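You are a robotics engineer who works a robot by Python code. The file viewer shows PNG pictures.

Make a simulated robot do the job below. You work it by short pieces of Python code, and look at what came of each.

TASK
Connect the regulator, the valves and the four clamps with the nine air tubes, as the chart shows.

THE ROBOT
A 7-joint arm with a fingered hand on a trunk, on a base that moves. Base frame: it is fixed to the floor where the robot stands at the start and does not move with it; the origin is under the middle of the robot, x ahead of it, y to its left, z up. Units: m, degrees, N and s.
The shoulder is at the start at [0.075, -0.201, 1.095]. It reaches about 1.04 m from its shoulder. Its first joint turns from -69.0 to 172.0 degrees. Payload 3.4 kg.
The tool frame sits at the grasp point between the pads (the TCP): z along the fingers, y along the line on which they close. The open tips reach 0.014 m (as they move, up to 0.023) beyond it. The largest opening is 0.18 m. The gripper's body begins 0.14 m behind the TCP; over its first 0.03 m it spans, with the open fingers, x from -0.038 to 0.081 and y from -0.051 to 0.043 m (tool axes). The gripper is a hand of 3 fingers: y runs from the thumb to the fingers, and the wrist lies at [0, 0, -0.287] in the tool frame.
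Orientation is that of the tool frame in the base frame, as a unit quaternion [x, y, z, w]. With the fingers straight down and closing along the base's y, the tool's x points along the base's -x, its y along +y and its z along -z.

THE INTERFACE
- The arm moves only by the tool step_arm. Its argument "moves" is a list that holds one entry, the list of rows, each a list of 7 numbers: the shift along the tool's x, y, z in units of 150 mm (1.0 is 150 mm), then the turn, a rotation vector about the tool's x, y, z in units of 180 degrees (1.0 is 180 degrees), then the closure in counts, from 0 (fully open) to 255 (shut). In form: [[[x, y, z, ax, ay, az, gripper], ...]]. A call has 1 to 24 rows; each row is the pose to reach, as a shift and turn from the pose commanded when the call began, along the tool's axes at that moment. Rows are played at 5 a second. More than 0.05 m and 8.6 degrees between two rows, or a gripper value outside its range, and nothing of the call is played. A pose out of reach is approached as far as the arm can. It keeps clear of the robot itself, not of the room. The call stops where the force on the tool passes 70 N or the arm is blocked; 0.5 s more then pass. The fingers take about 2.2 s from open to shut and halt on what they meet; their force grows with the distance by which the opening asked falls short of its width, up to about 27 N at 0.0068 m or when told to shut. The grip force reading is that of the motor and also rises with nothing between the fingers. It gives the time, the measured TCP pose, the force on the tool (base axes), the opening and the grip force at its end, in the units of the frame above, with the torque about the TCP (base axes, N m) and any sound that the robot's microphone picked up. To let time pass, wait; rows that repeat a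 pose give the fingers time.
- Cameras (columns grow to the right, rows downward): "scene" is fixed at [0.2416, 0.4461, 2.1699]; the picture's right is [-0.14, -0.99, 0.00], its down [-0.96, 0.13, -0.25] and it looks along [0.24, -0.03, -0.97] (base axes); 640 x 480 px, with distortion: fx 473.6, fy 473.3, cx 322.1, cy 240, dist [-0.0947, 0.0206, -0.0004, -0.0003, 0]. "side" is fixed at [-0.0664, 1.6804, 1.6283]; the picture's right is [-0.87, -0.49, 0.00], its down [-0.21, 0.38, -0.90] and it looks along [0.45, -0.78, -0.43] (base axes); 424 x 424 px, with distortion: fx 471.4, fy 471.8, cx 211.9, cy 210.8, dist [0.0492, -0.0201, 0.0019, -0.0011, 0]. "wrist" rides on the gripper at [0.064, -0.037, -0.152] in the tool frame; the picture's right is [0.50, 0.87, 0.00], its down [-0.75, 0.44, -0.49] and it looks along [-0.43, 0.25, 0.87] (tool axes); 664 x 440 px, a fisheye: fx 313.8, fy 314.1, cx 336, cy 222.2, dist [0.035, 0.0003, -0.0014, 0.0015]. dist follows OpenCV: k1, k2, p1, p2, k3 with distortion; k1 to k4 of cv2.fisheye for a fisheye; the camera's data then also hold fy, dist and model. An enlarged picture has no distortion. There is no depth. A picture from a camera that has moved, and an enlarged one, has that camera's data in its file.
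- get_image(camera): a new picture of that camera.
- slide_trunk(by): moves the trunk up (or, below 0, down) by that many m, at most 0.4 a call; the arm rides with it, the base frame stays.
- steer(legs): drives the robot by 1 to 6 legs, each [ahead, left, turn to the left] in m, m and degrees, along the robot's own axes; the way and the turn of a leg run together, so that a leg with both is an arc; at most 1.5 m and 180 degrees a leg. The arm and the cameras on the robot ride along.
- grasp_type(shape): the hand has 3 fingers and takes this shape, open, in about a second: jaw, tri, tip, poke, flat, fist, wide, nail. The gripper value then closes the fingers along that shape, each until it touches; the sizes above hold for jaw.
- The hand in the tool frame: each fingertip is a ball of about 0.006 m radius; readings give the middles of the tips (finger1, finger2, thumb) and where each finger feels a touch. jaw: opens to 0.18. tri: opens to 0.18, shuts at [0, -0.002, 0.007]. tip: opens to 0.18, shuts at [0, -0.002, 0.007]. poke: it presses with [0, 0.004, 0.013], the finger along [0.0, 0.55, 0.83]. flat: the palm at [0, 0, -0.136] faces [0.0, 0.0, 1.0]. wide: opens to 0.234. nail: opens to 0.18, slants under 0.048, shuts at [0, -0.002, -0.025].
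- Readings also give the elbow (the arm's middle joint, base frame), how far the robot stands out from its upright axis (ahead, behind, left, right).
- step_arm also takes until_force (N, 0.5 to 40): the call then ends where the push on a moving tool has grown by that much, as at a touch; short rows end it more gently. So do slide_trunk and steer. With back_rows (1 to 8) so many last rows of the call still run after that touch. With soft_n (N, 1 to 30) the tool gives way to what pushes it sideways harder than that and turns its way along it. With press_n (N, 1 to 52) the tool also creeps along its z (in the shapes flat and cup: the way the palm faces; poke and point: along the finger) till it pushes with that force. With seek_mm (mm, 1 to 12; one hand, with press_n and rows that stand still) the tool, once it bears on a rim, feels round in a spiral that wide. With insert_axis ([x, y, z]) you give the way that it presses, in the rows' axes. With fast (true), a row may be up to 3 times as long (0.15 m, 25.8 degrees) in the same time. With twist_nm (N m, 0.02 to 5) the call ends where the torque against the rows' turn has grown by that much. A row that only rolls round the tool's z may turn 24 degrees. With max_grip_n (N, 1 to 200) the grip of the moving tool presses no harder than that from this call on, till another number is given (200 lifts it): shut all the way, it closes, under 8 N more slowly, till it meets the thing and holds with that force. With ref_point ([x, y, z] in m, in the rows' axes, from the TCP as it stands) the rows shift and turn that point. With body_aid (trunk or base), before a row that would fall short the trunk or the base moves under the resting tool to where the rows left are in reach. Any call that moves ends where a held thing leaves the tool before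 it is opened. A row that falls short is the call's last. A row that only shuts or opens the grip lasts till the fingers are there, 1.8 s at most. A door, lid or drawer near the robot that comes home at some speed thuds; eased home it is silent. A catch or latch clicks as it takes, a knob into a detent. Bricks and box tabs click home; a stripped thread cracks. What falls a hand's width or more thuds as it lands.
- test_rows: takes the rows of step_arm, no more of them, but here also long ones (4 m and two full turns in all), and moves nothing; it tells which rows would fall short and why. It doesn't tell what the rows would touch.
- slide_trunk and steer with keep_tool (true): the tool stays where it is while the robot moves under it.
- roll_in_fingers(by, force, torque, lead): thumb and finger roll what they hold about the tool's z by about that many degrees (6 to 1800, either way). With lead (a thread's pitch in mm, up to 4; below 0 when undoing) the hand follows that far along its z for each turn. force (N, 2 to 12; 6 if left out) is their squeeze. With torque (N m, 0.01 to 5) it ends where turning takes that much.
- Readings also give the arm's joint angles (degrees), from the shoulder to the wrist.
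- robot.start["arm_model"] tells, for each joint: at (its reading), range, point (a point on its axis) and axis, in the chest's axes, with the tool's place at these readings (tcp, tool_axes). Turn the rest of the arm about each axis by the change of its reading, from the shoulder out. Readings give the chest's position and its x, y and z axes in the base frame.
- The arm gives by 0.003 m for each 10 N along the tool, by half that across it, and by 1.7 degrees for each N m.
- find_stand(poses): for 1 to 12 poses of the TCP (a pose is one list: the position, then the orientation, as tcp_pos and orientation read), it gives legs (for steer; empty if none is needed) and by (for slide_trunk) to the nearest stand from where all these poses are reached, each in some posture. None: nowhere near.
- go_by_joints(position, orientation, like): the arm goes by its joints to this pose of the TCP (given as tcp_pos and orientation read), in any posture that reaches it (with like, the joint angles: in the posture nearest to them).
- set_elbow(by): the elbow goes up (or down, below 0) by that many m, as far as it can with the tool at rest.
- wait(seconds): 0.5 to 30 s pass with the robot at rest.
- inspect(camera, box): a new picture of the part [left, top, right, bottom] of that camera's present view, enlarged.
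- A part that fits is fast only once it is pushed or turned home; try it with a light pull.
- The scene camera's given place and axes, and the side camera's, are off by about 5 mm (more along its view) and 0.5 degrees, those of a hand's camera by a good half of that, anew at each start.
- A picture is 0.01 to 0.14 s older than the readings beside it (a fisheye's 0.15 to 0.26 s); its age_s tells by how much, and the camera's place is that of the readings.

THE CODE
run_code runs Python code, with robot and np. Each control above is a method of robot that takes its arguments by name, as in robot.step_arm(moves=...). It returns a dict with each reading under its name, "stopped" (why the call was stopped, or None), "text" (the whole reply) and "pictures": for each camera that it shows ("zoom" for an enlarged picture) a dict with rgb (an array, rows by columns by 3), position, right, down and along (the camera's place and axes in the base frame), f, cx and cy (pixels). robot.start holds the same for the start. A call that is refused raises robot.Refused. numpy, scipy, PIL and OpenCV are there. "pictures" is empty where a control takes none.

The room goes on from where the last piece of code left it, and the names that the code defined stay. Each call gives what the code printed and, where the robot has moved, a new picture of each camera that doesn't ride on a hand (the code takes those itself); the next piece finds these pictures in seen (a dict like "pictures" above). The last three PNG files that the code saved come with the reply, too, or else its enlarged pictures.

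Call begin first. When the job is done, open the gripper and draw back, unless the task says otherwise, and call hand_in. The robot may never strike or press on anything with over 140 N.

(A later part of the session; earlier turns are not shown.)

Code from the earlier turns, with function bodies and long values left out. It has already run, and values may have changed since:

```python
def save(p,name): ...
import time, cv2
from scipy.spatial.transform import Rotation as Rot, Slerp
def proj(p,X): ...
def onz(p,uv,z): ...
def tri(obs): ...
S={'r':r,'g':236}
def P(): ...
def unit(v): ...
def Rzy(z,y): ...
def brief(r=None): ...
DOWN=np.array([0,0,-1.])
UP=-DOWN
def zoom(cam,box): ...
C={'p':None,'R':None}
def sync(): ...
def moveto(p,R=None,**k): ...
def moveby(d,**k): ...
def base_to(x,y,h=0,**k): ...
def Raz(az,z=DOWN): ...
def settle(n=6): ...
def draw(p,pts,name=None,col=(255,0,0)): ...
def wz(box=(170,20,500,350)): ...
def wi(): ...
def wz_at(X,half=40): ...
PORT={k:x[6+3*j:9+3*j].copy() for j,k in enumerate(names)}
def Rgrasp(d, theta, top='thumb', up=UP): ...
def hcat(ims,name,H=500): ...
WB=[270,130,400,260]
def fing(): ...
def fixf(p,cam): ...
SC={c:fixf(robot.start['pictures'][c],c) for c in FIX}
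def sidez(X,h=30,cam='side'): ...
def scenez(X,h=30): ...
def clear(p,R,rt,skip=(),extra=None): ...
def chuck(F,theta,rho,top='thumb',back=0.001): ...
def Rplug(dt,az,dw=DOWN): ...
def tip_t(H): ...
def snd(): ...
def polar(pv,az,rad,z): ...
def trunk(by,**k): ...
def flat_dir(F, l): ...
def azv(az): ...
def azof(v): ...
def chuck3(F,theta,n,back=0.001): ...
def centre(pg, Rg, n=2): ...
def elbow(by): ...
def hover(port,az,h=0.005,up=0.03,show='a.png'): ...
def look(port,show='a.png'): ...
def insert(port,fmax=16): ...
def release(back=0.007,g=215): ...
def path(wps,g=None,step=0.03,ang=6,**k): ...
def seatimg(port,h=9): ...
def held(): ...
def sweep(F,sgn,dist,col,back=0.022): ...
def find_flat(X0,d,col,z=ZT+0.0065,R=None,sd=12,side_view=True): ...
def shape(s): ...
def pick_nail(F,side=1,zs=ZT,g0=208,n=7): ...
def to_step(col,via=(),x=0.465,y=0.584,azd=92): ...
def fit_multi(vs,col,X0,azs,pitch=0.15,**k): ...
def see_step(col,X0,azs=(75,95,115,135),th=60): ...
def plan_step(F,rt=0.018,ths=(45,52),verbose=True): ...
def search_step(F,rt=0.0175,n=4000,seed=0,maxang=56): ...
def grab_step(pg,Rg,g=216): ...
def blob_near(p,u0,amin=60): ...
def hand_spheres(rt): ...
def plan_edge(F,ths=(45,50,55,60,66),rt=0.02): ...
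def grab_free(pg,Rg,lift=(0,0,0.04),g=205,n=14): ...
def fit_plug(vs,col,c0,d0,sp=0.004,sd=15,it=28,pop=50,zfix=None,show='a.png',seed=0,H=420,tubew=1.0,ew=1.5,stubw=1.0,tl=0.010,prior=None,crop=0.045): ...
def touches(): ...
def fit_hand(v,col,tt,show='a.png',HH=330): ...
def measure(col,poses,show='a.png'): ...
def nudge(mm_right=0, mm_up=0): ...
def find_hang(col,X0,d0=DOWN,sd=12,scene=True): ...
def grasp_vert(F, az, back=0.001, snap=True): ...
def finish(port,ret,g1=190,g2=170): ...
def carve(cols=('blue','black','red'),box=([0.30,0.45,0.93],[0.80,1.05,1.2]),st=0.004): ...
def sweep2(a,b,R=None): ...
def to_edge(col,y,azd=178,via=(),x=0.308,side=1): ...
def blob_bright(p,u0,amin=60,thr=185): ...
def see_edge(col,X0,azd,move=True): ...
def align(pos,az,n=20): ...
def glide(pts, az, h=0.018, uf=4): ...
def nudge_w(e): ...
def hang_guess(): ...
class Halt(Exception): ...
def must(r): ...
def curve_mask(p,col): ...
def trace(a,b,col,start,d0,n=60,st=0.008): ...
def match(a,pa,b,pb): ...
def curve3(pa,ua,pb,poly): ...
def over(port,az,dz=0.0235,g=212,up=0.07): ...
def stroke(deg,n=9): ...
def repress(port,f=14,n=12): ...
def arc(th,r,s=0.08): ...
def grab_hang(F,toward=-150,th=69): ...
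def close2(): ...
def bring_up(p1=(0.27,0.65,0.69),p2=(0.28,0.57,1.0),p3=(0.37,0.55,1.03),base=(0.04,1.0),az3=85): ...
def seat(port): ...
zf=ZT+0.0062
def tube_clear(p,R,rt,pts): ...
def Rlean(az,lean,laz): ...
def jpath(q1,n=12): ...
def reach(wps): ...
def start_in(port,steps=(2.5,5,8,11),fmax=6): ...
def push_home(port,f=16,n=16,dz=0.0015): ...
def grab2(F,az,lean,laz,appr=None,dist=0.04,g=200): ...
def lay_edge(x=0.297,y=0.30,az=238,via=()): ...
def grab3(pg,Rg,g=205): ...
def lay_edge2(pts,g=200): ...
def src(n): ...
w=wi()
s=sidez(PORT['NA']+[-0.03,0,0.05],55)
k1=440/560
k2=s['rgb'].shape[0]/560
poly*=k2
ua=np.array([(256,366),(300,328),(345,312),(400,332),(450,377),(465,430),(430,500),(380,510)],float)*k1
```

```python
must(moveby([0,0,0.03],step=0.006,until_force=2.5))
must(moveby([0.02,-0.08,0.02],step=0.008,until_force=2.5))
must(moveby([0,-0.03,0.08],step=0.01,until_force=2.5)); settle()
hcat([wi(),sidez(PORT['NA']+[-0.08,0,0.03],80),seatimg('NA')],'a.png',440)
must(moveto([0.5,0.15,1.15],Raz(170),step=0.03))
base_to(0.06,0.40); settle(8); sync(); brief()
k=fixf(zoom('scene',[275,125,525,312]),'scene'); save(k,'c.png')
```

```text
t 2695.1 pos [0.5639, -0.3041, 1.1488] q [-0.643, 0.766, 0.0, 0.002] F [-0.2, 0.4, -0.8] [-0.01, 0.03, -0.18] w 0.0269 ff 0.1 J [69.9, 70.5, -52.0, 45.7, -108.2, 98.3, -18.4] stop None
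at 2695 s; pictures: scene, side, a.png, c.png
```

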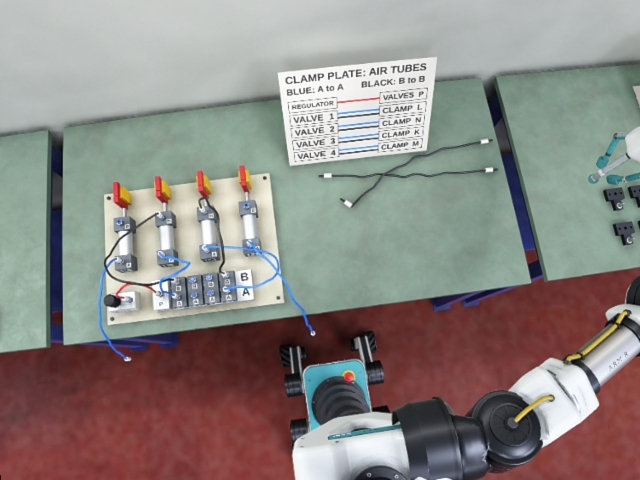

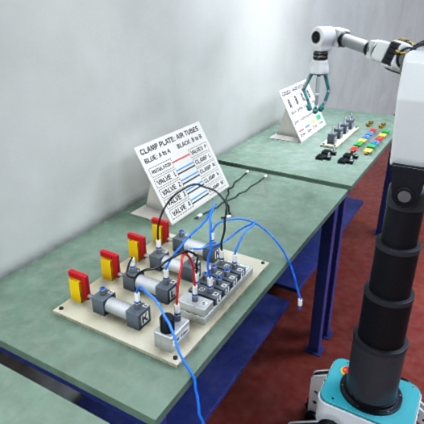

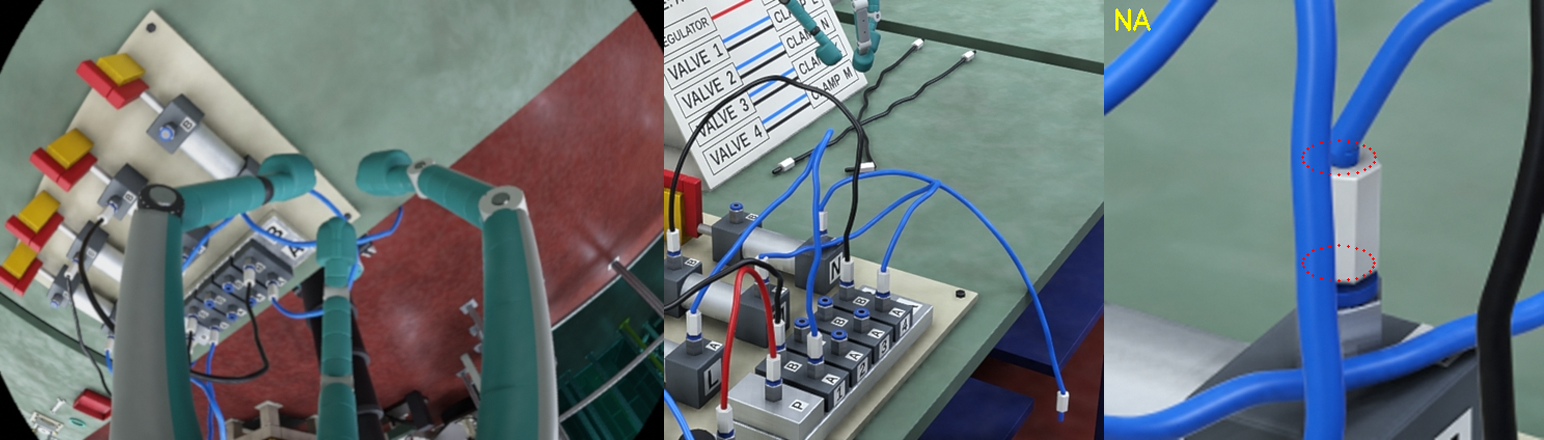

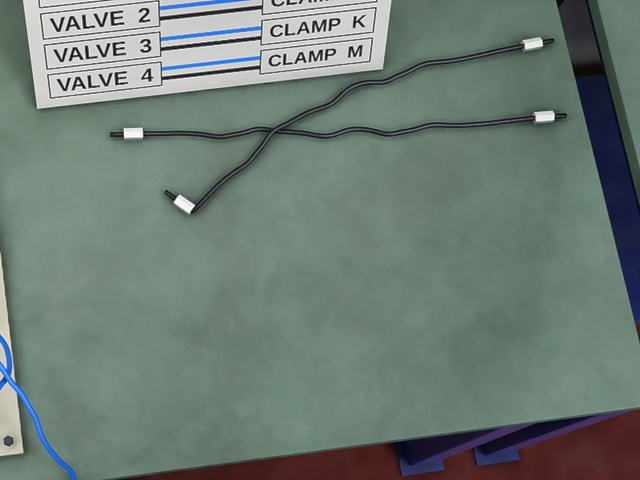

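```python
print(onz(fixf(seen['scene'],'scene'),np.array([365,333.]),0.08), onz(fixf(seen['scene'],'scene'),np.array([445,305.]),0.05))
base_to(0.06,0.10,keep_tool=True); settle(10); sync(); brief(); print(S['r']['robot x, y, heading'],S['r']['elbow'])
shape('jaw')
X=onz(k,np.array([533,44.]),zf); Xt=onz(k,np.array([553,41.]),zf); d=unit(Xt-X); print(X,azof(d))
R_=Rzy(DOWN,-np.cross(UP,d))
reach([(X+[0,0,0.1]+R_@[0.03,-0.018,0],R_),(X+[0,0,-0.03],R_)])
F=find_flat(X,d,'black',z=zf,side_view=False,R=R_); brief()
```

```text
[0.3107 0.2257 0.08  ] [ 0.3808 -0.1576  0.05  ]
t 2702.8 pos [0.5625, -0.3062, 1.148] q [-0.643, 0.766, 0.0, 0.003] F [-0.2, 0.1, -0.2] [0.0, 0.26, -0.07] w 0.0269 ff 0.1 J [62.2, 67.1, -51.7, 91.1, -100.7, 102.2, 29.2] stop None
[0.0556, 0.0952, 0.2] [0.2414, -0.4463, 1.3677]
[ 0.8032 -0.1593  0.8562] -89.0
Traceback (most recent call last):
  File "code282", line 6, in <module>
    reach([(X+[0,0,0.1]+R_@[0.03,-0.018,0],R_),(X+[0,0,-0.03],R_)])
    ~~~~~^^^^^^^^^^^^^^^^^^^^^^^^^^^^^^^^^^^^^^^^^^^^^^^^^^^^^^^^^^
  File "code202", line 6, in reach
    if 'every row' not in t: raise Halt(t)
                             ^^^^^^^^^^^^^
Halt: would fall short: row 1, 2 (row 1: joint 4 at its end (1 is at the shoulder); short by 0.033 m and 1.0 degrees; the last pose is in reach with the trunk moved by -0.1 m; with body_aid the robot looks for a place from which the rows are in reach)
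at 2704 s; pictures: scene, side
```

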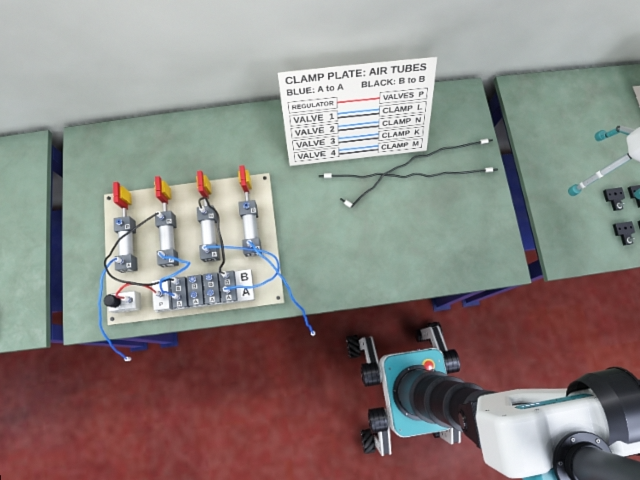

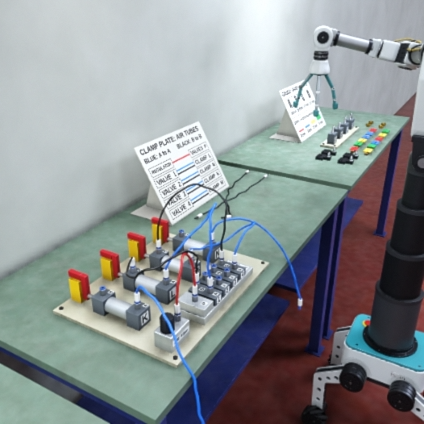

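```python
trunk(-0.17,keep_tool=True); settle(); sync(); print(S['r']['chest position'],S['r']['elbow'])
reach([(X+[0,0,0.1]+R_@[0.03,-0.018,0],R_),(X+[0,0,-0.03],R_)])
F=find_flat(X,d,'black',z=zf,side_view=False,R=R_); brief(); print(S['r']['elbow'])
```

```text
[0.069, 0.0916, 1.2631] [0.2667, -0.4426, 1.2846]
{'c': array([ 0.8039, -0.1556,  0.8562]), 'd': array([ 0.0876, -0.9962,  0.    ]), 'a': array([0.5252, 0.0462, 0.8497]), 'b': array([-0.8465, -0.0745,  0.5272]), 's': 427}
t 2712.8 pos [0.8236, -0.1878, 0.9556] q [0.713, -0.701, -0.001, -0.001] F [0.4, 0.0, 0.1] [-0.13, 0.2, 0.0] w 0.1104 ff 0.1 J [89.1, 18.7, -79.3, 15.2, -100.3, 90.0, -4.5] stop None
[0.4604, -0.1996, 1.251]
at 2713 s; pictures: scene, side, a.png
```

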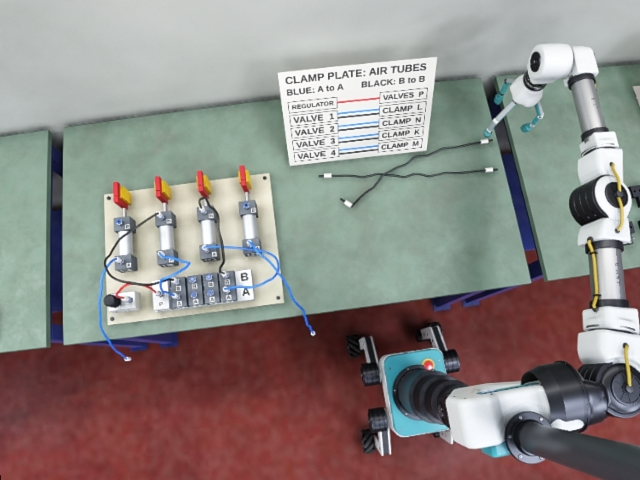

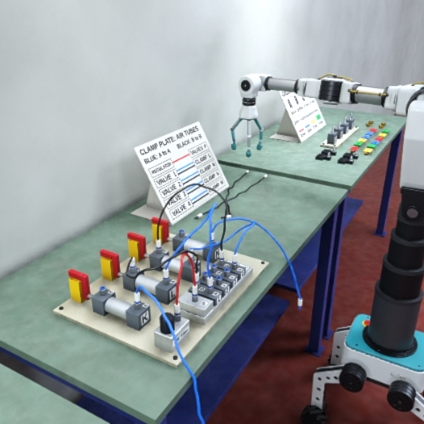

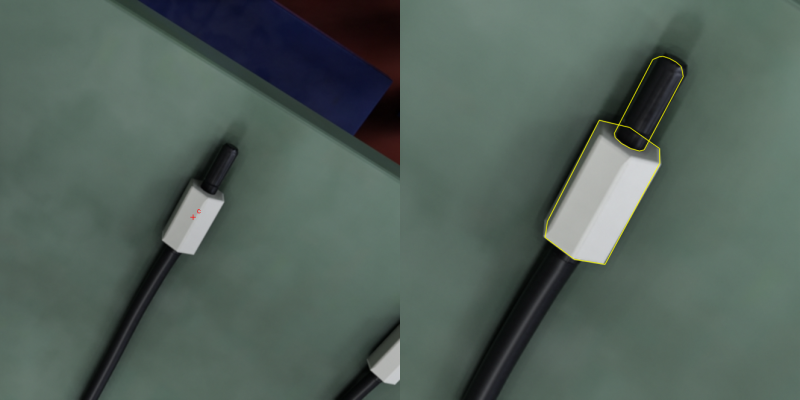

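```python
F['c']=F['c']-0.001*F['d']
r=pick_nail(F,side=-1); print(held()); brief()
```

```text
touch z 0.8325
w 0.0331 ff 0.0 F [0.2, 0.1, 0.9] tips [[19.5, 10.8, -24.8], [-19.9, 12.1, -25.1], [0.4, -23.1, -25.7]] ['touch: [-, -, [0.0004, -0.0219, -0.0181]]']
w 0.0166 ff 7.0 F [-0.41, 0.51, 2.8] tips [[9.9, 8.3, -26.0], [-11.0, 7.0, -25.9], [-0.4, -14.4, -25.8]] ['touch: [[0.0107, 0.003, -0.0236], [-0.0084, 0.0036, -0.0237], [0.0003, -0.0108, -0.0252]]']
w 0.0146 ff 4.5 F [-0.34, -0.1, -0.26] tips [[10.9, 7.3, -25.9], [-9.8, 7.7, -26.1], [-0.4, -13.0, -25.1]] ['touch: [[0.0094, 0.0021, -0.0213], [-0.0071, 0.0048, -0.0251], [0.0011, -0.0087, -0.0234]]']
True
t 2729.4 pos [0.8027, -0.1542, 0.855] q [0.738, -0.675, -0.001, -0.001] F [-0.4, 0.4, 0.1] [-0.34, -0.1, -0.26] w 0.0146 ff 4.5 J [80.2, 22.0, -80.2, 27.5, -99.9, 83.0, 0.2] stop None
    ['touch: [[0.0094, 0.0021, -0.0213], [-0.0071, 0.0048, -0.0251], [0.0011, -0.0087, -0.0234]]']
at 2729 s; pictures: scene, side, b.png
```

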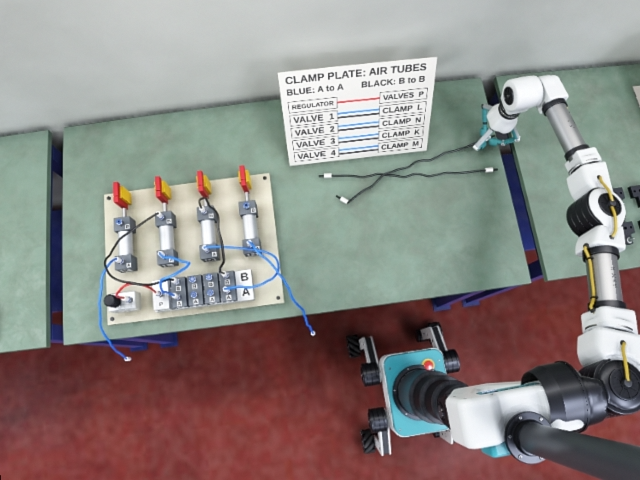

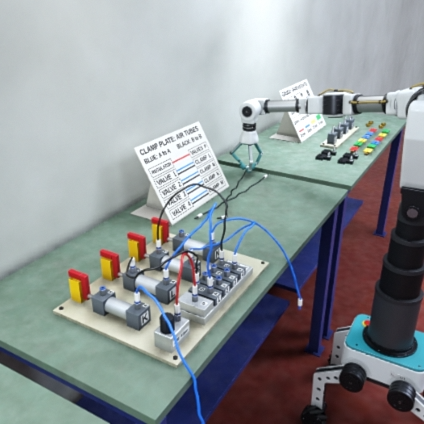

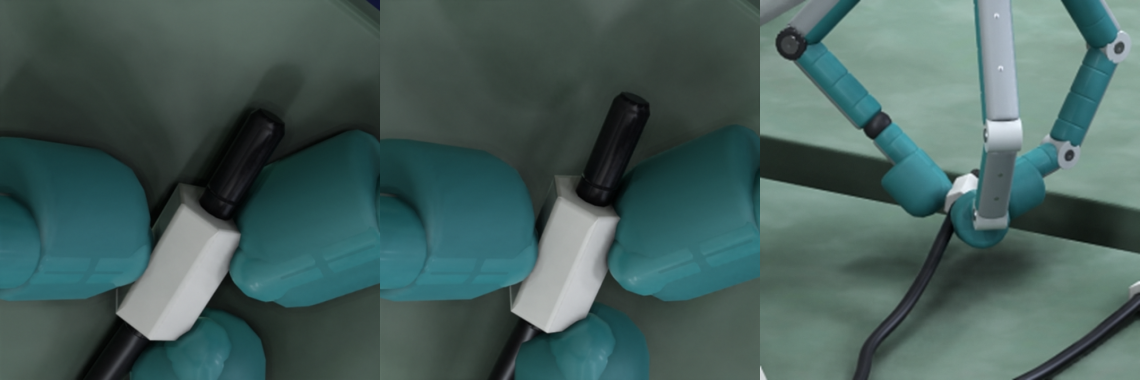

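```python
o_=np.array([0,0,-0.027])
wps=[(np.array([0.79,-0.157,0.90])+o_,Raz(183)),(np.array([0.65,-0.172,0.90])+o_,Raz(168)),(np.array([0.53,-0.155,0.89])+o_,Raz(152))]
reach(wps); must(path(wps,step=0.012,ang=4)); fing()
trunk(0.15,keep_tool=True)
base_to(-0.02,0.50,keep_tool=True); settle(10); sync(); fing(); brief()
lay_edge2([[0.40,-0.095,0.885,137],[0.300,-0.02,0.868,126]])
```

```text
w 0.0144 ff 4.8 F [-0.9, 0.2, -0.1] tips [[10.9, 7.3, -25.9], [-9.8, 7.7, -26.1], [-0.4, -13.0, -25.1]] ['touch: [[0.0093, 0.0021, -0.0223], [-0.0071, 0.0044, -0.0247], [0.0005, -0.0086, -0.0233]]']
w 0.0132 ff 4.9 F [0.55, 0.04, -0.18] tips [[10.1, 6.9, -26.5], [-10.4, 7.4, -26.2], [-0.4, -13.0, -25.1]] ['touch: [[0.0086, 0.0022, -0.0217], [-0.0072, 0.0042, -0.024], [0.0014, -0.0089, -0.0223]]']
t 2747.9 pos [0.5354, -0.1552, 0.8603] q [-0.518, 0.856, 0.0, 0.0] F [0.1, -0.8, 0.3] [0.55, 0.04, -0.18] w 0.0132 ff 4.9 J [60.2, 47.1, -77.1, 9.4, -83.8, 68.4, -13.1] stop None
    ['touch: [[0.0086, 0.0022, -0.0217], [-0.0072, 0.0042, -0.024], [0.0014, -0.0089, -0.0223]]']
w 0.0127 ff 4.4 F [-0.16, 0.25, -0.11] tips [[10.1, 6.9, -26.5], [-8.3, 6.7, -25.7], [-0.6, -11.9, -24.9]] ['touch: [[0.008, 0.0017, -0.021], [-0.0057, 0.004, -0.0236], [0.0015, -0.0082, -0.0229]]']
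at 2766 s; pictures: scene, side, b.png
```

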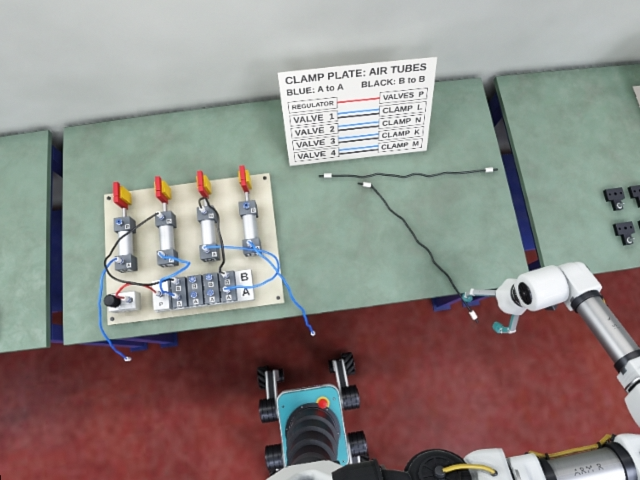

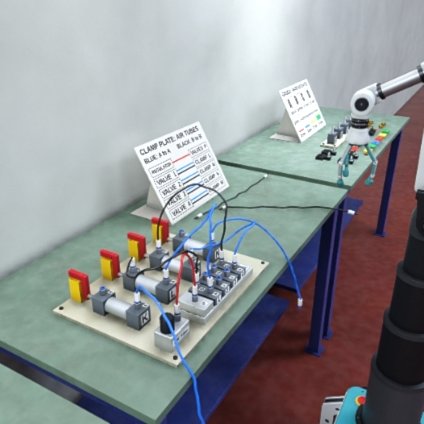

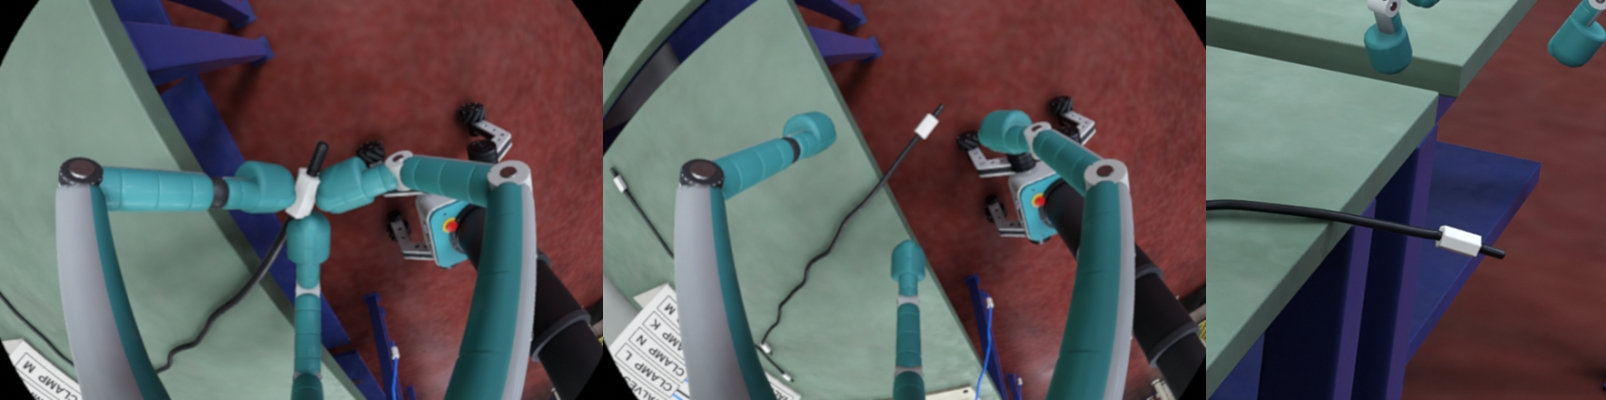

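```python
Xe,e=tri([(SC['side'],(351,212)),(wi(),((927-603)*1.1,126*1.1))]); print(Xe,e)
must(moveto(Xe+[0.025,0.01,0.10],Rgrasp(azv(-142),15),g=90,step=0.02,ang=6)); settle(); brief()
F=see_edge('black',Xe,-145,move=False)
def rollimg(F,name='b.png'):
    ims=[]
    for p in [wz_at(F['c'],30),sidez(F['c'],10)]:
        im=np.ascontiguousarray(p['rgb'].astype('uint8')).copy(); d=F['d']; up=unit(UP-d*d[2])
        for rho in range(-90,91,30):
            X=F['c']-0.011*d+0.0068*Rot.from_rotvec(d*np.radians(rho)).apply(up); u=proj(p,X)
            cv2.circle(im,(int(u[0]),int(u[1])),2,(255,0,0),-1); cv2.putText(im,str(rho),(int(u[0])+3,int(u[1])),0,0.35,(255,0,0),1)
        ims.append(im)
    hcat(ims,name,560)
if F: rf=plan_edge(F,ths=(45,50,55)); print('pitch',np.degrees(np.arcsin(F['d'][2]))); rollimg(F)
```

```text
[ 0.2881 -0.0103  0.839 ] [0.0005365368487010207, 0.0005365368487010609]
t 2770.0 pos [0.3095, 0.0014, 0.9389] q [0.434, 0.891, -0.118, -0.055] F [-0.3, -0.5, -0.1] [0.23, -0.03, 0.14] w 0.1173 ff 0.0 J [47.1, 83.1, -71.9, 99.5, -105.0, 80.7, 161.5] stop None
[ 0.2877 -0.0106  0.8387] [0.0006798500178210043, 0.0006798500178209346]
{'c': array([ 0.2887, -0.0104,  0.8381]), 'd': array([-0.8614, -0.4283, -0.2731]), 'a': array([-0.0138, -0.5176,  0.8555]), 'b': array([-0.5078,  0.7407,  0.4399]), 's': 578} -153.6
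flat at -27
45 [(-87, -0.0234), (-57, -0.0244), (-42, -0.0185), (-27, -0.0082), (-12, -0.0007), (3, 0.0089), (33, 0.0216)]
50 [(-87, -0.0246), (-57, -0.0228), (-42, -0.0194), (-27, -0.0112), (-12, -0.0048), (3, 0.0057), (33, 0.0153)]
55 [(-87, -0.0245), (-57, -0.0219), (-42, -0.0223), (-27, -0.0154), (-12, -0.0083), (3, 0.0021), (33, 0.0087)]
pitch -15.846189363613552
at 2770 s; pictures: scene, side, a.png, b.png
```

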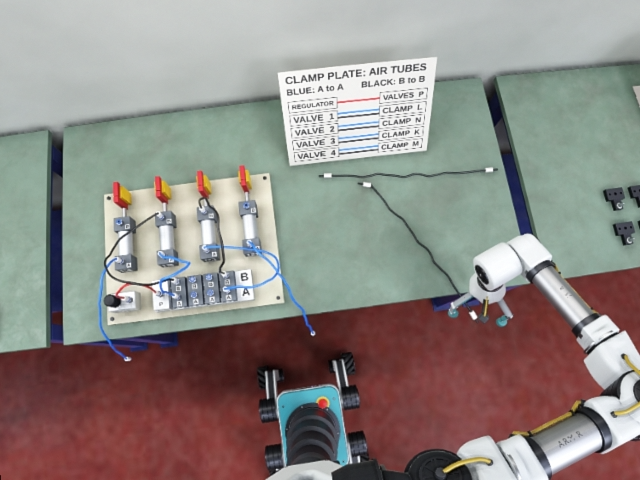

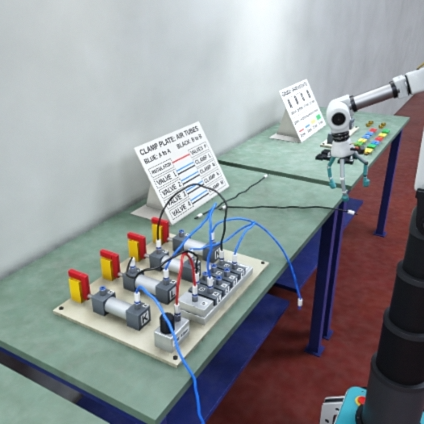

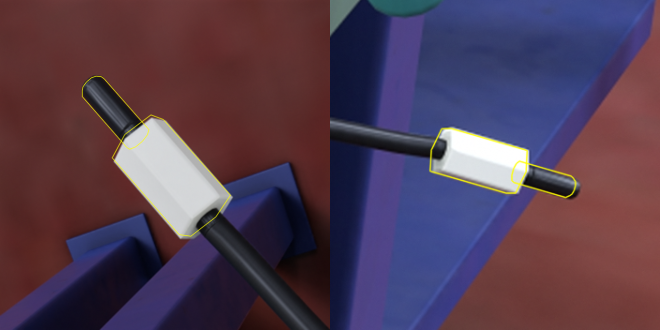

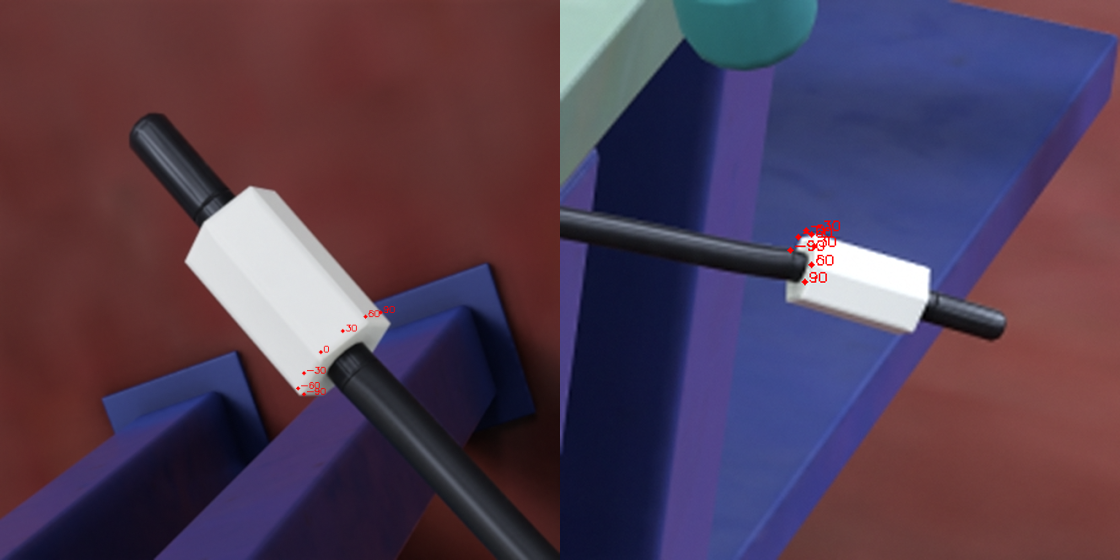

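```python
must(moveto([0.32,0.01,1.0],Raz(70),g=200,step=0.02,ang=6))
base_to(-0.04,0.68,keep_tool=True); settle(10); sync(); brief()
pg,Rg=chuck(F,47,3); print(pg,Rg[:,2],azof(Rg[:,1]),clear(pg,Rg,0.02))
grab3(pg,Rg,g=208); fing()
```

```text
t 2776.3 pos [0.316, 0.0128, 0.9997] q [0.172, 0.985, -0.001, 0.002] F [0.1, 0.2, -1.0] [0.06, -0.13, -0.08] w 0.0387 ff 0.1 J [45.8, 95.2, -69.4, 78.2, -81.5, 67.4, 92.3] stop None
[ 0.2927 -0.0081  0.8443] [-0.4476 -0.2624 -0.8549] 23.9 (0.0077, 'table', 19)
off [-0.2129  0.5124 -0.1482]
t 2786.4 pos [0.2925, -0.0076, 0.8442] q [0.518, 0.813, -0.239, -0.122] F [0.0, -0.2, -0.5] [-0.11, -0.23, 0.0] w 0.0288 ff 0.0 J [44.6, 65.6, -69.9, 50.8, -112.8, 84.1, 144.3] stop None
w 0.0288 ff 0.0 F [-0.11, -0.23, 0.0] tips [[19.1, 11.4, 7.8], [-19.8, 10.0, 8.1], [0.3, -21.0, 7.9]] []
at 2786 s; pictures: scene, side, b.png
```

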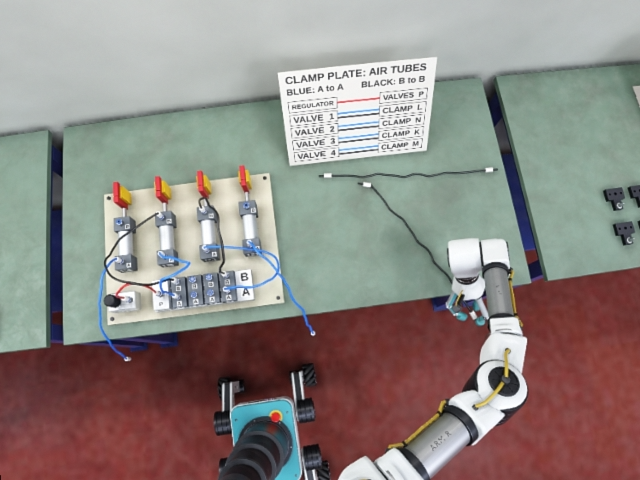

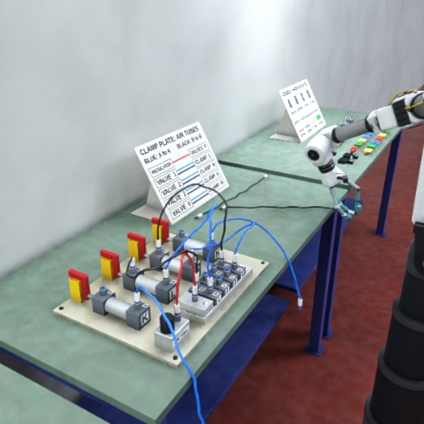

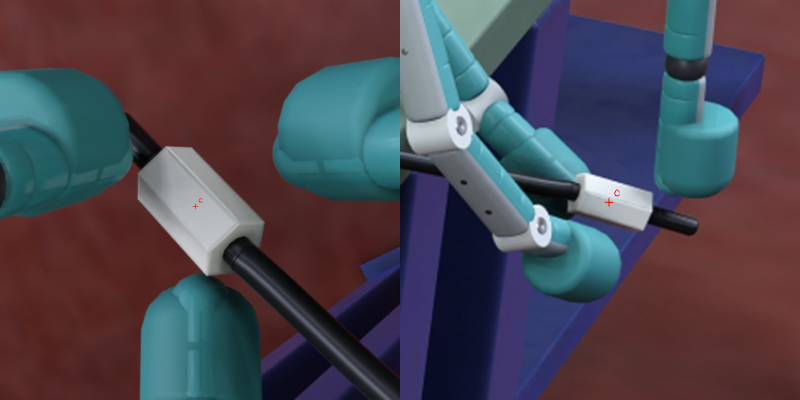

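```python
ok=close2(); print(ok)
if ok:
    R0=C['R'].copy(); p0=C['p'].copy()
    wps=[(p0+[0,0,0.04],R0),(np.array([0.335,0.03,1.02]),Raz(35))]
    reach(wps); must(path(wps[:1],step=0.008,until_force=3)); must(path(wps[1:],step=0.014,ang=4)); settle(); fing(); brief()
    hcat([wi(),wz(WB),fixf(zoom('side',[150,80,424,354]),'side')],'b.png',420)
```

```text
w 0.01 ff 6.7 F [-0.19, -0.03, 0.07] tips [[9.9, 6.5, 7.0], [-10.5, 5.6, 6.7], [-0.1, -10.1, 6.2]] ['touch: [[0.0071, 0.0041, 0.0061], [-0.0065, 0.0039, 0.0066], [0.0002, -0.0062, 0.009]]']
w 0.0108 ff 12.9 F [-0.14, -0.13, 0.11] tips [[9.0, 5.8, 7.2], [-9.1, 5.6, 7.6], [-0.2, -9.2, 6.4]] ['touch: [[0.0059, 0.004, 0.0053], [-0.0059, 0.0043, 0.0056], [0.0002, -0.0049, 0.0079]]']
True
w 0.0097 ff 13.2 F [-0.18, 0.04, 0.08] tips [[9.0, 5.8, 7.2], [-8.5, 5.9, 7.2], [0.1, -8.5, 5.8]] ['touch: [[0.006, 0.0048, 0.0062], [-0.0046, 0.0043, 0.006], [-0.0004, -0.005, 0.0068]]']
t 2795.3 pos [0.3351, 0.0289, 1.0201] q [0.461, 0.888, 0.003, 0.001] F [-0.3, -0.1, -0.4] [-0.18, 0.04, 0.08] w 0.0097 ff 13.2 J [43.5, 93.9, -62.6, 79.2, -83.5, 71.6, 130.4] stop None
    ['touch: [[0.006, 0.0048, 0.0062], [-0.0046, 0.0043, 0.006], [-0.0004, -0.005, 0.0068]]']
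at 2796 s; pictures: scene, side, a.png, b.png
```

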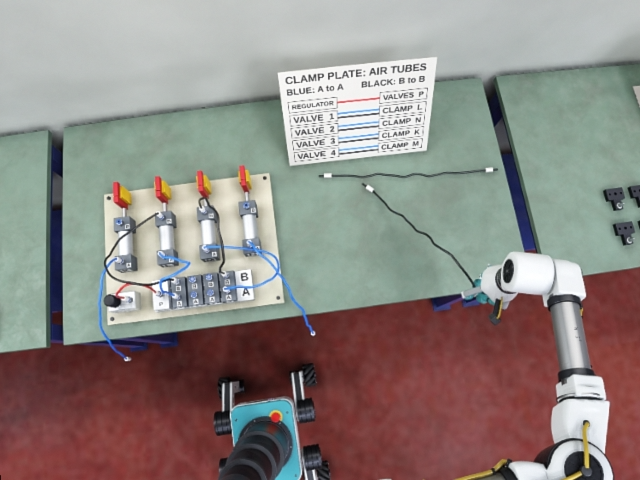

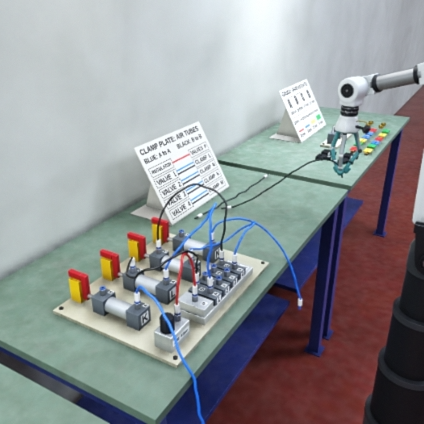

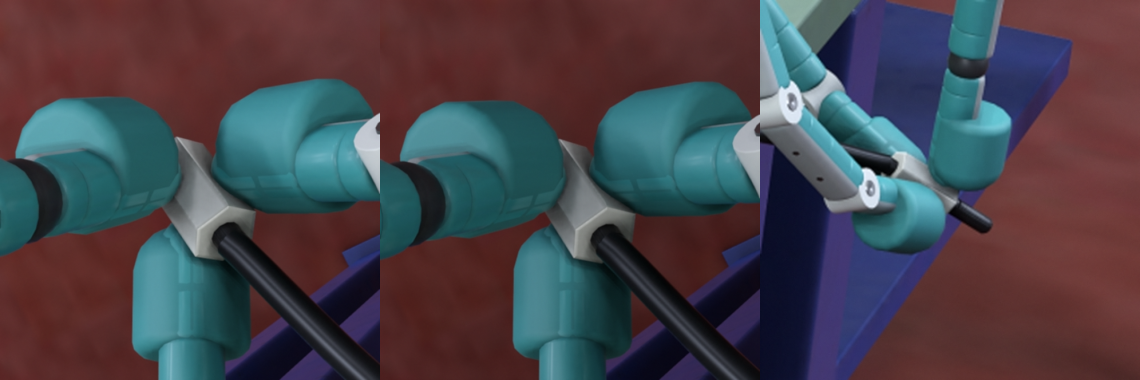

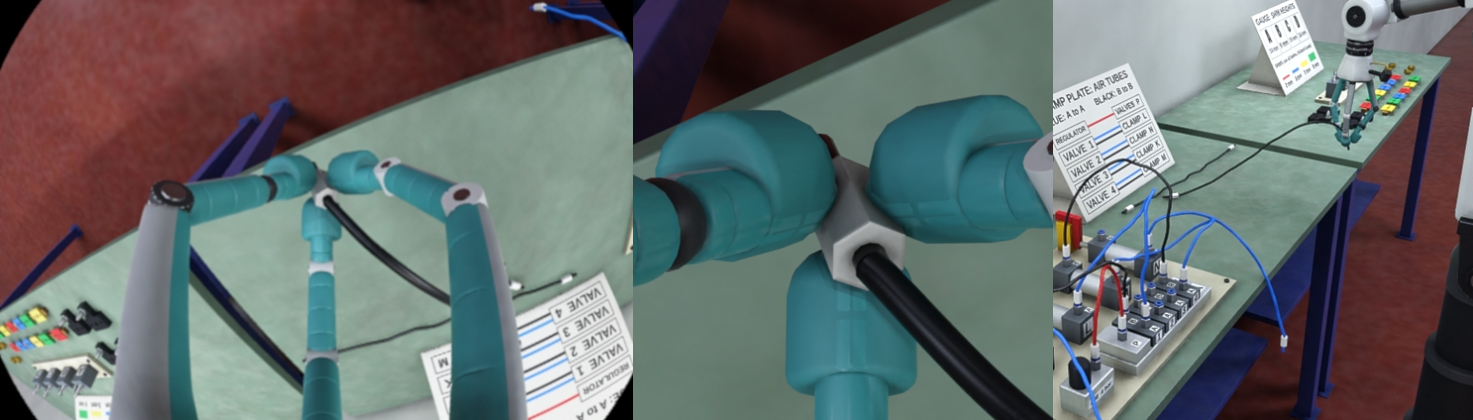

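```python
wps=[(np.array([0.38,0.09,1.18]),Raz(55)),(np.array([0.38,0.12,1.30]),Raz(90)),(np.array([0.37,0.15,1.30]),Raz(130)),(np.array([0.355,0.22,1.28]),Raz(175))]
reach(wps); must(path(wps,step=0.016,ang=4)); settle(); fing(); brief()
base_to(-0.03,1.05); settle(10); sync(); fing(); brief(); print(S['r']['elbow'])
wps=[(np.array([0.36,0.66,1.2]),Raz(170)),(np.array([0.365,0.68,1.04]),Raz(150))]
reach(wps); must(path(wps,step=0.016,ang=4)); settle()
H=measure('black',[(np.array([0.365,0.68,1.03]),140),(np.array([0.365,0.68,1.03]),215)]); brief()
```

```text
w 0.0105 ff 12.5 F [-0.31, -0.42, 0.04] tips [[9.5, 3.7, 6.6], [-9.4, 4.2, 6.7], [-0.1, -10.3, 5.5]] ['touch: [[0.0055, 0.002, 0.0059], [-0.0059, 0.0026, 0.006], [-0.0002, -0.006, 0.0065]]']
t 2809.4 pos [0.3545, 0.2191, 1.28] q [-0.676, 0.737, 0.002, 0.001] F [-0.1, 0.3, 0.1] [-0.31, -0.42, 0.04] w 0.0105 ff 12.5 J [66.5, 83.9, -44.0, 101.9, -87.8, 112.7, 22.8] stop None
    ['touch: [[0.0055, 0.002, 0.0059], [-0.0059, 0.0026, 0.006], [-0.0002, -0.006, 0.0065]]']
w 0.0107 ff 12.3 F [-0.34, -0.38, -0.44] tips [[7.8, 4.0, 5.9], [-9.4, 4.2, 6.7], [-0.4, -8.9, 5.5]] ['touch: [[0.0042, 0.003, 0.0065], [-0.0062, 0.0027, 0.0062], [-0.0008, -0.0052, 0.0071]]']
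t 2815.1 pos [0.3652, 0.5951, 1.2791] q [-0.676, 0.737, 0.0, 0.001] F [-0.9, 0.0, -0.1] [-0.34, -0.38, -0.44] w 0.0107 ff 12.3 J [66.6, 83.7, -43.9, 102.1, -87.9, 112.8, 23.2] stop None
    ['touch: [[0.0042, 0.003, 0.0065], [-0.0062, 0.0027, 0.0062], [-0.0008, -0.0052, 0.0071]]']
[0.0609, 0.4667, 1.4335]
c [-0.2889 -0.2985  7.5741] d [ 0.034  -0.1758  0.9838] tilt 10 tip [ 0.6294 -5.0442 34.1379] contacts [-0.6167 -0.7833  6.4667]
w 0.01 ff 12.5 F [0.06, 0.36, -0.34] tips [[9.4, 3.7, 6.4], [-9.4, 4.2, 6.7], [0.8, -10.0, 7.2]] ['touch: [[0.0052, 0.0018, 0.0058], [-0.0062, 0.0018, 0.006], [-0.0001, -0.0075, 0.0073]]']
t 2825.3 pos [0.3644, 0.6777, 1.0312] q [0.887, -0.462, -0.005, -0.002] F [0.3, -0.2, 0.3] [0.06, 0.36, -0.34] w 0.01 ff 12.5 J [46.1, 78.9, -58.9, 110.1, -101.4, 81.5, -4.6] stop None
    ['touch: [[0.0052, 0.0018, 0.0058], [-0.0062, 0.0018, 0.006], [-0.0001, -0.0075, 0.0073]]']
at 2826 s; pictures: scene, side, a.png
```

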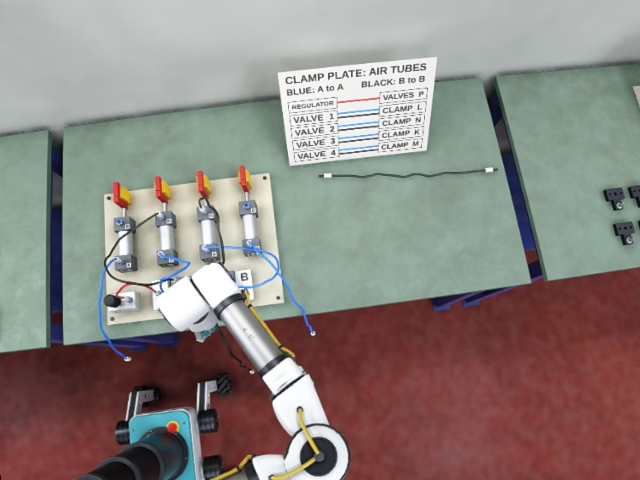

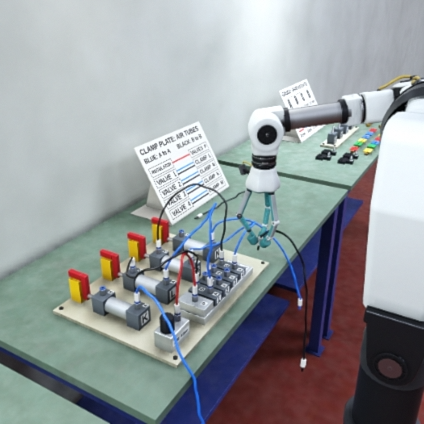

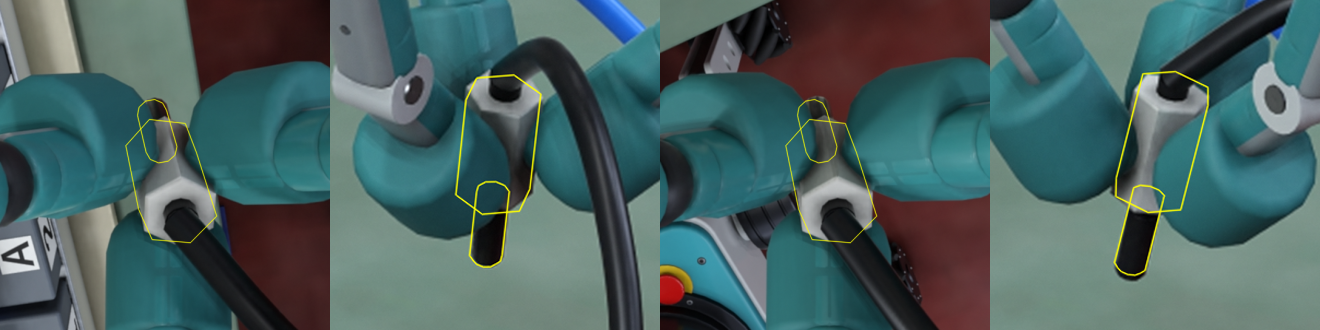

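```python
Ri=Rplug(H['d'],235); pA=PORT['2B']-Ri@tip_t(H)
reach([(np.array([0.42,0.705,0.98]),Rplug(H['d'],220)),(pA+[0,0,0.02],Ri),(pA-[0,0,0.02],Ri)])
must(glide([[0.375,0.70,0.96],[0.42,0.708,0.947]],220,uf=2.5)); settle(); fing(); brief()
hcat([draw(wi(),{k_:PORT[k_] for k_ in ('2B','3B')}),draw(sidez(PORT['2B']+[0,0,0.10],75),{'2B':PORT['2B']})],'b.png',600)
```

```text
w 0.0103 ff 12.8 F [0.04, 0.06, 0.28] tips [[8.8, 4.1, 6.0], [-9.4, 4.2, 6.7], [-0.1, -9.8, 5.6]] ['touch: [[0.0057, 0.0028, 0.0064], [-0.0057, 0.0022, 0.0056], [0.0, -0.0066, 0.0079]]']
t 2833.7 pos [0.4207, 0.7055, 0.9814] q [0.901, -0.424, -0.053, 0.073] F [-0.4, 0.8, -0.7] [0.04, 0.06, 0.28] w 0.0103 ff 12.8 J [51.4, 59.7, -62.4, 92.4, -108.9, 94.6, -10.1] stop None
    ['touch: [[0.0057, 0.0028, 0.0064], [-0.0057, 0.0022, 0.0056], [0.0, -0.0066, 0.0079]]']
at 2834 s; pictures: scene, side, b.png
```

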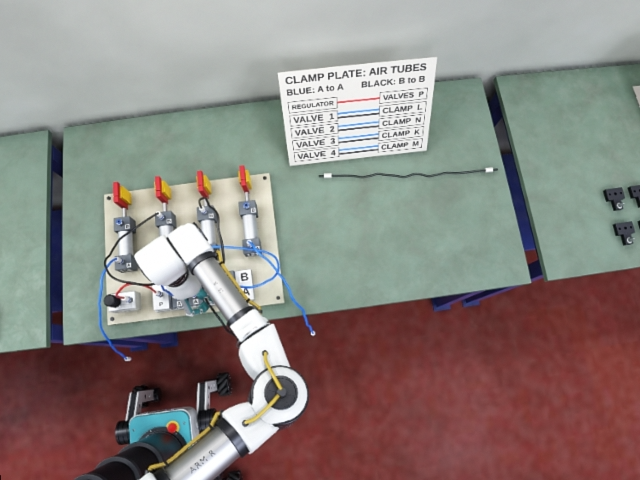

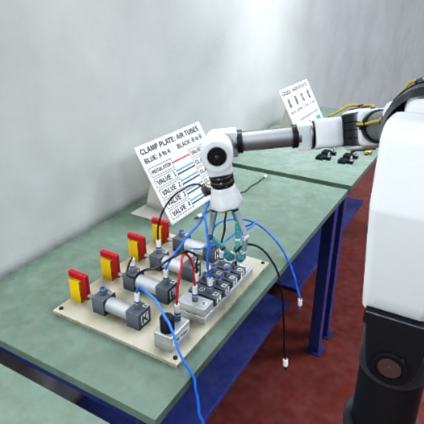

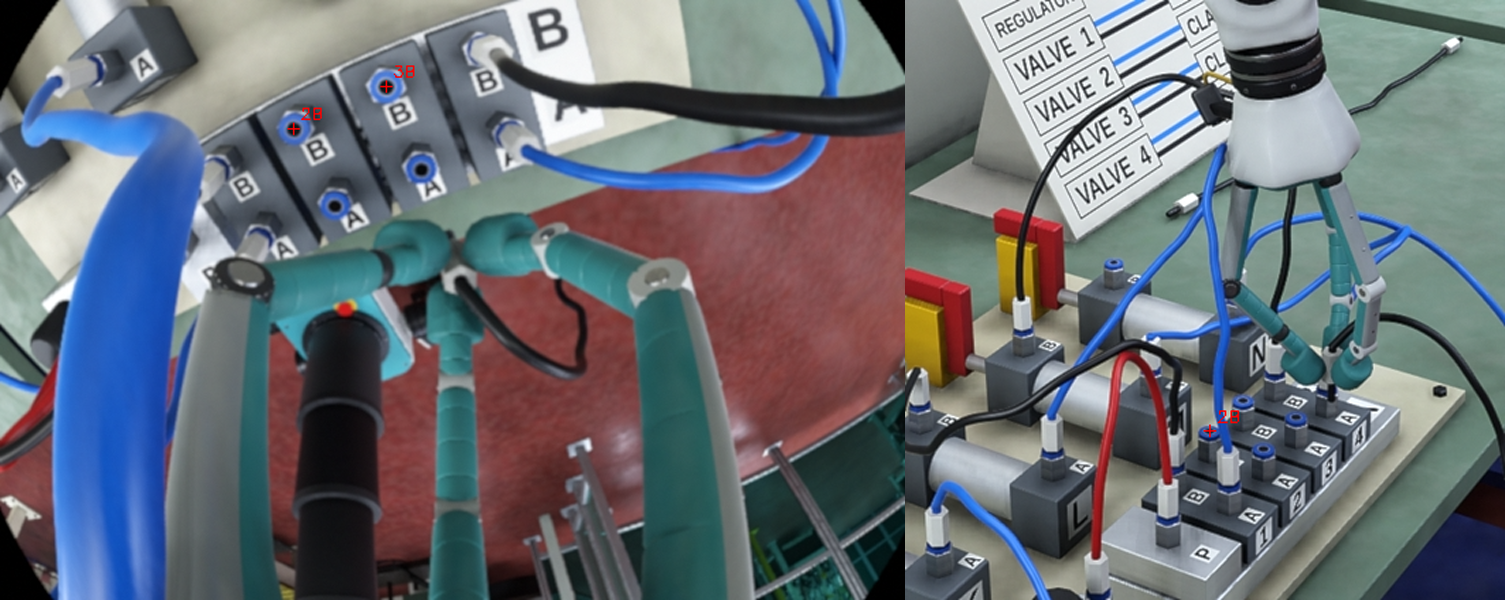

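```python
must(glide([[0.46,0.712,0.946]],222,uf=2.5))
must(glide([[0.482,0.725,0.945]],228,uf=2.5)); settle(); fing()
i0=wi(); s0=sidez(PORT['2B']+[0,0,0.10],75)
must(glide([[*PORT['2B'][:2],0.944]],232,uf=2.5)); settle(); fing()
hcat([i0,s0],'c.png',500)
hcat([draw(wi(),{k_:PORT[k_] for k_ in ('2B','3B')}),draw(sidez(PORT['2B']+[0,0,0.10],75),{'2B':PORT['2B']})],'b.png',600)
```

```text
w 0.0105 ff 12.8 F [0.0, -0.01, -0.26] tips [[8.4, 4.4, 6.8], [-9.4, 4.2, 6.7], [-0.1, -9.8, 5.6]] ['touch: [[0.0055, 0.0031, 0.0059], [-0.0057, 0.0036, 0.0062], [0.0001, -0.006, 0.0066]]']
w 0.0104 ff 12.8 F [0.15, 0.13, 0.12] tips [[8.4, 4.4, 6.8], [-8.8, 4.7, 6.9], [-0.1, -9.8, 5.6]] ['touch: [[0.0062, 0.0035, 0.0058], [-0.0054, 0.0029, 0.0054], [0.0003, -0.0055, 0.0075]]']
at 2845 s; pictures: scene, side, c.png, b.png
```

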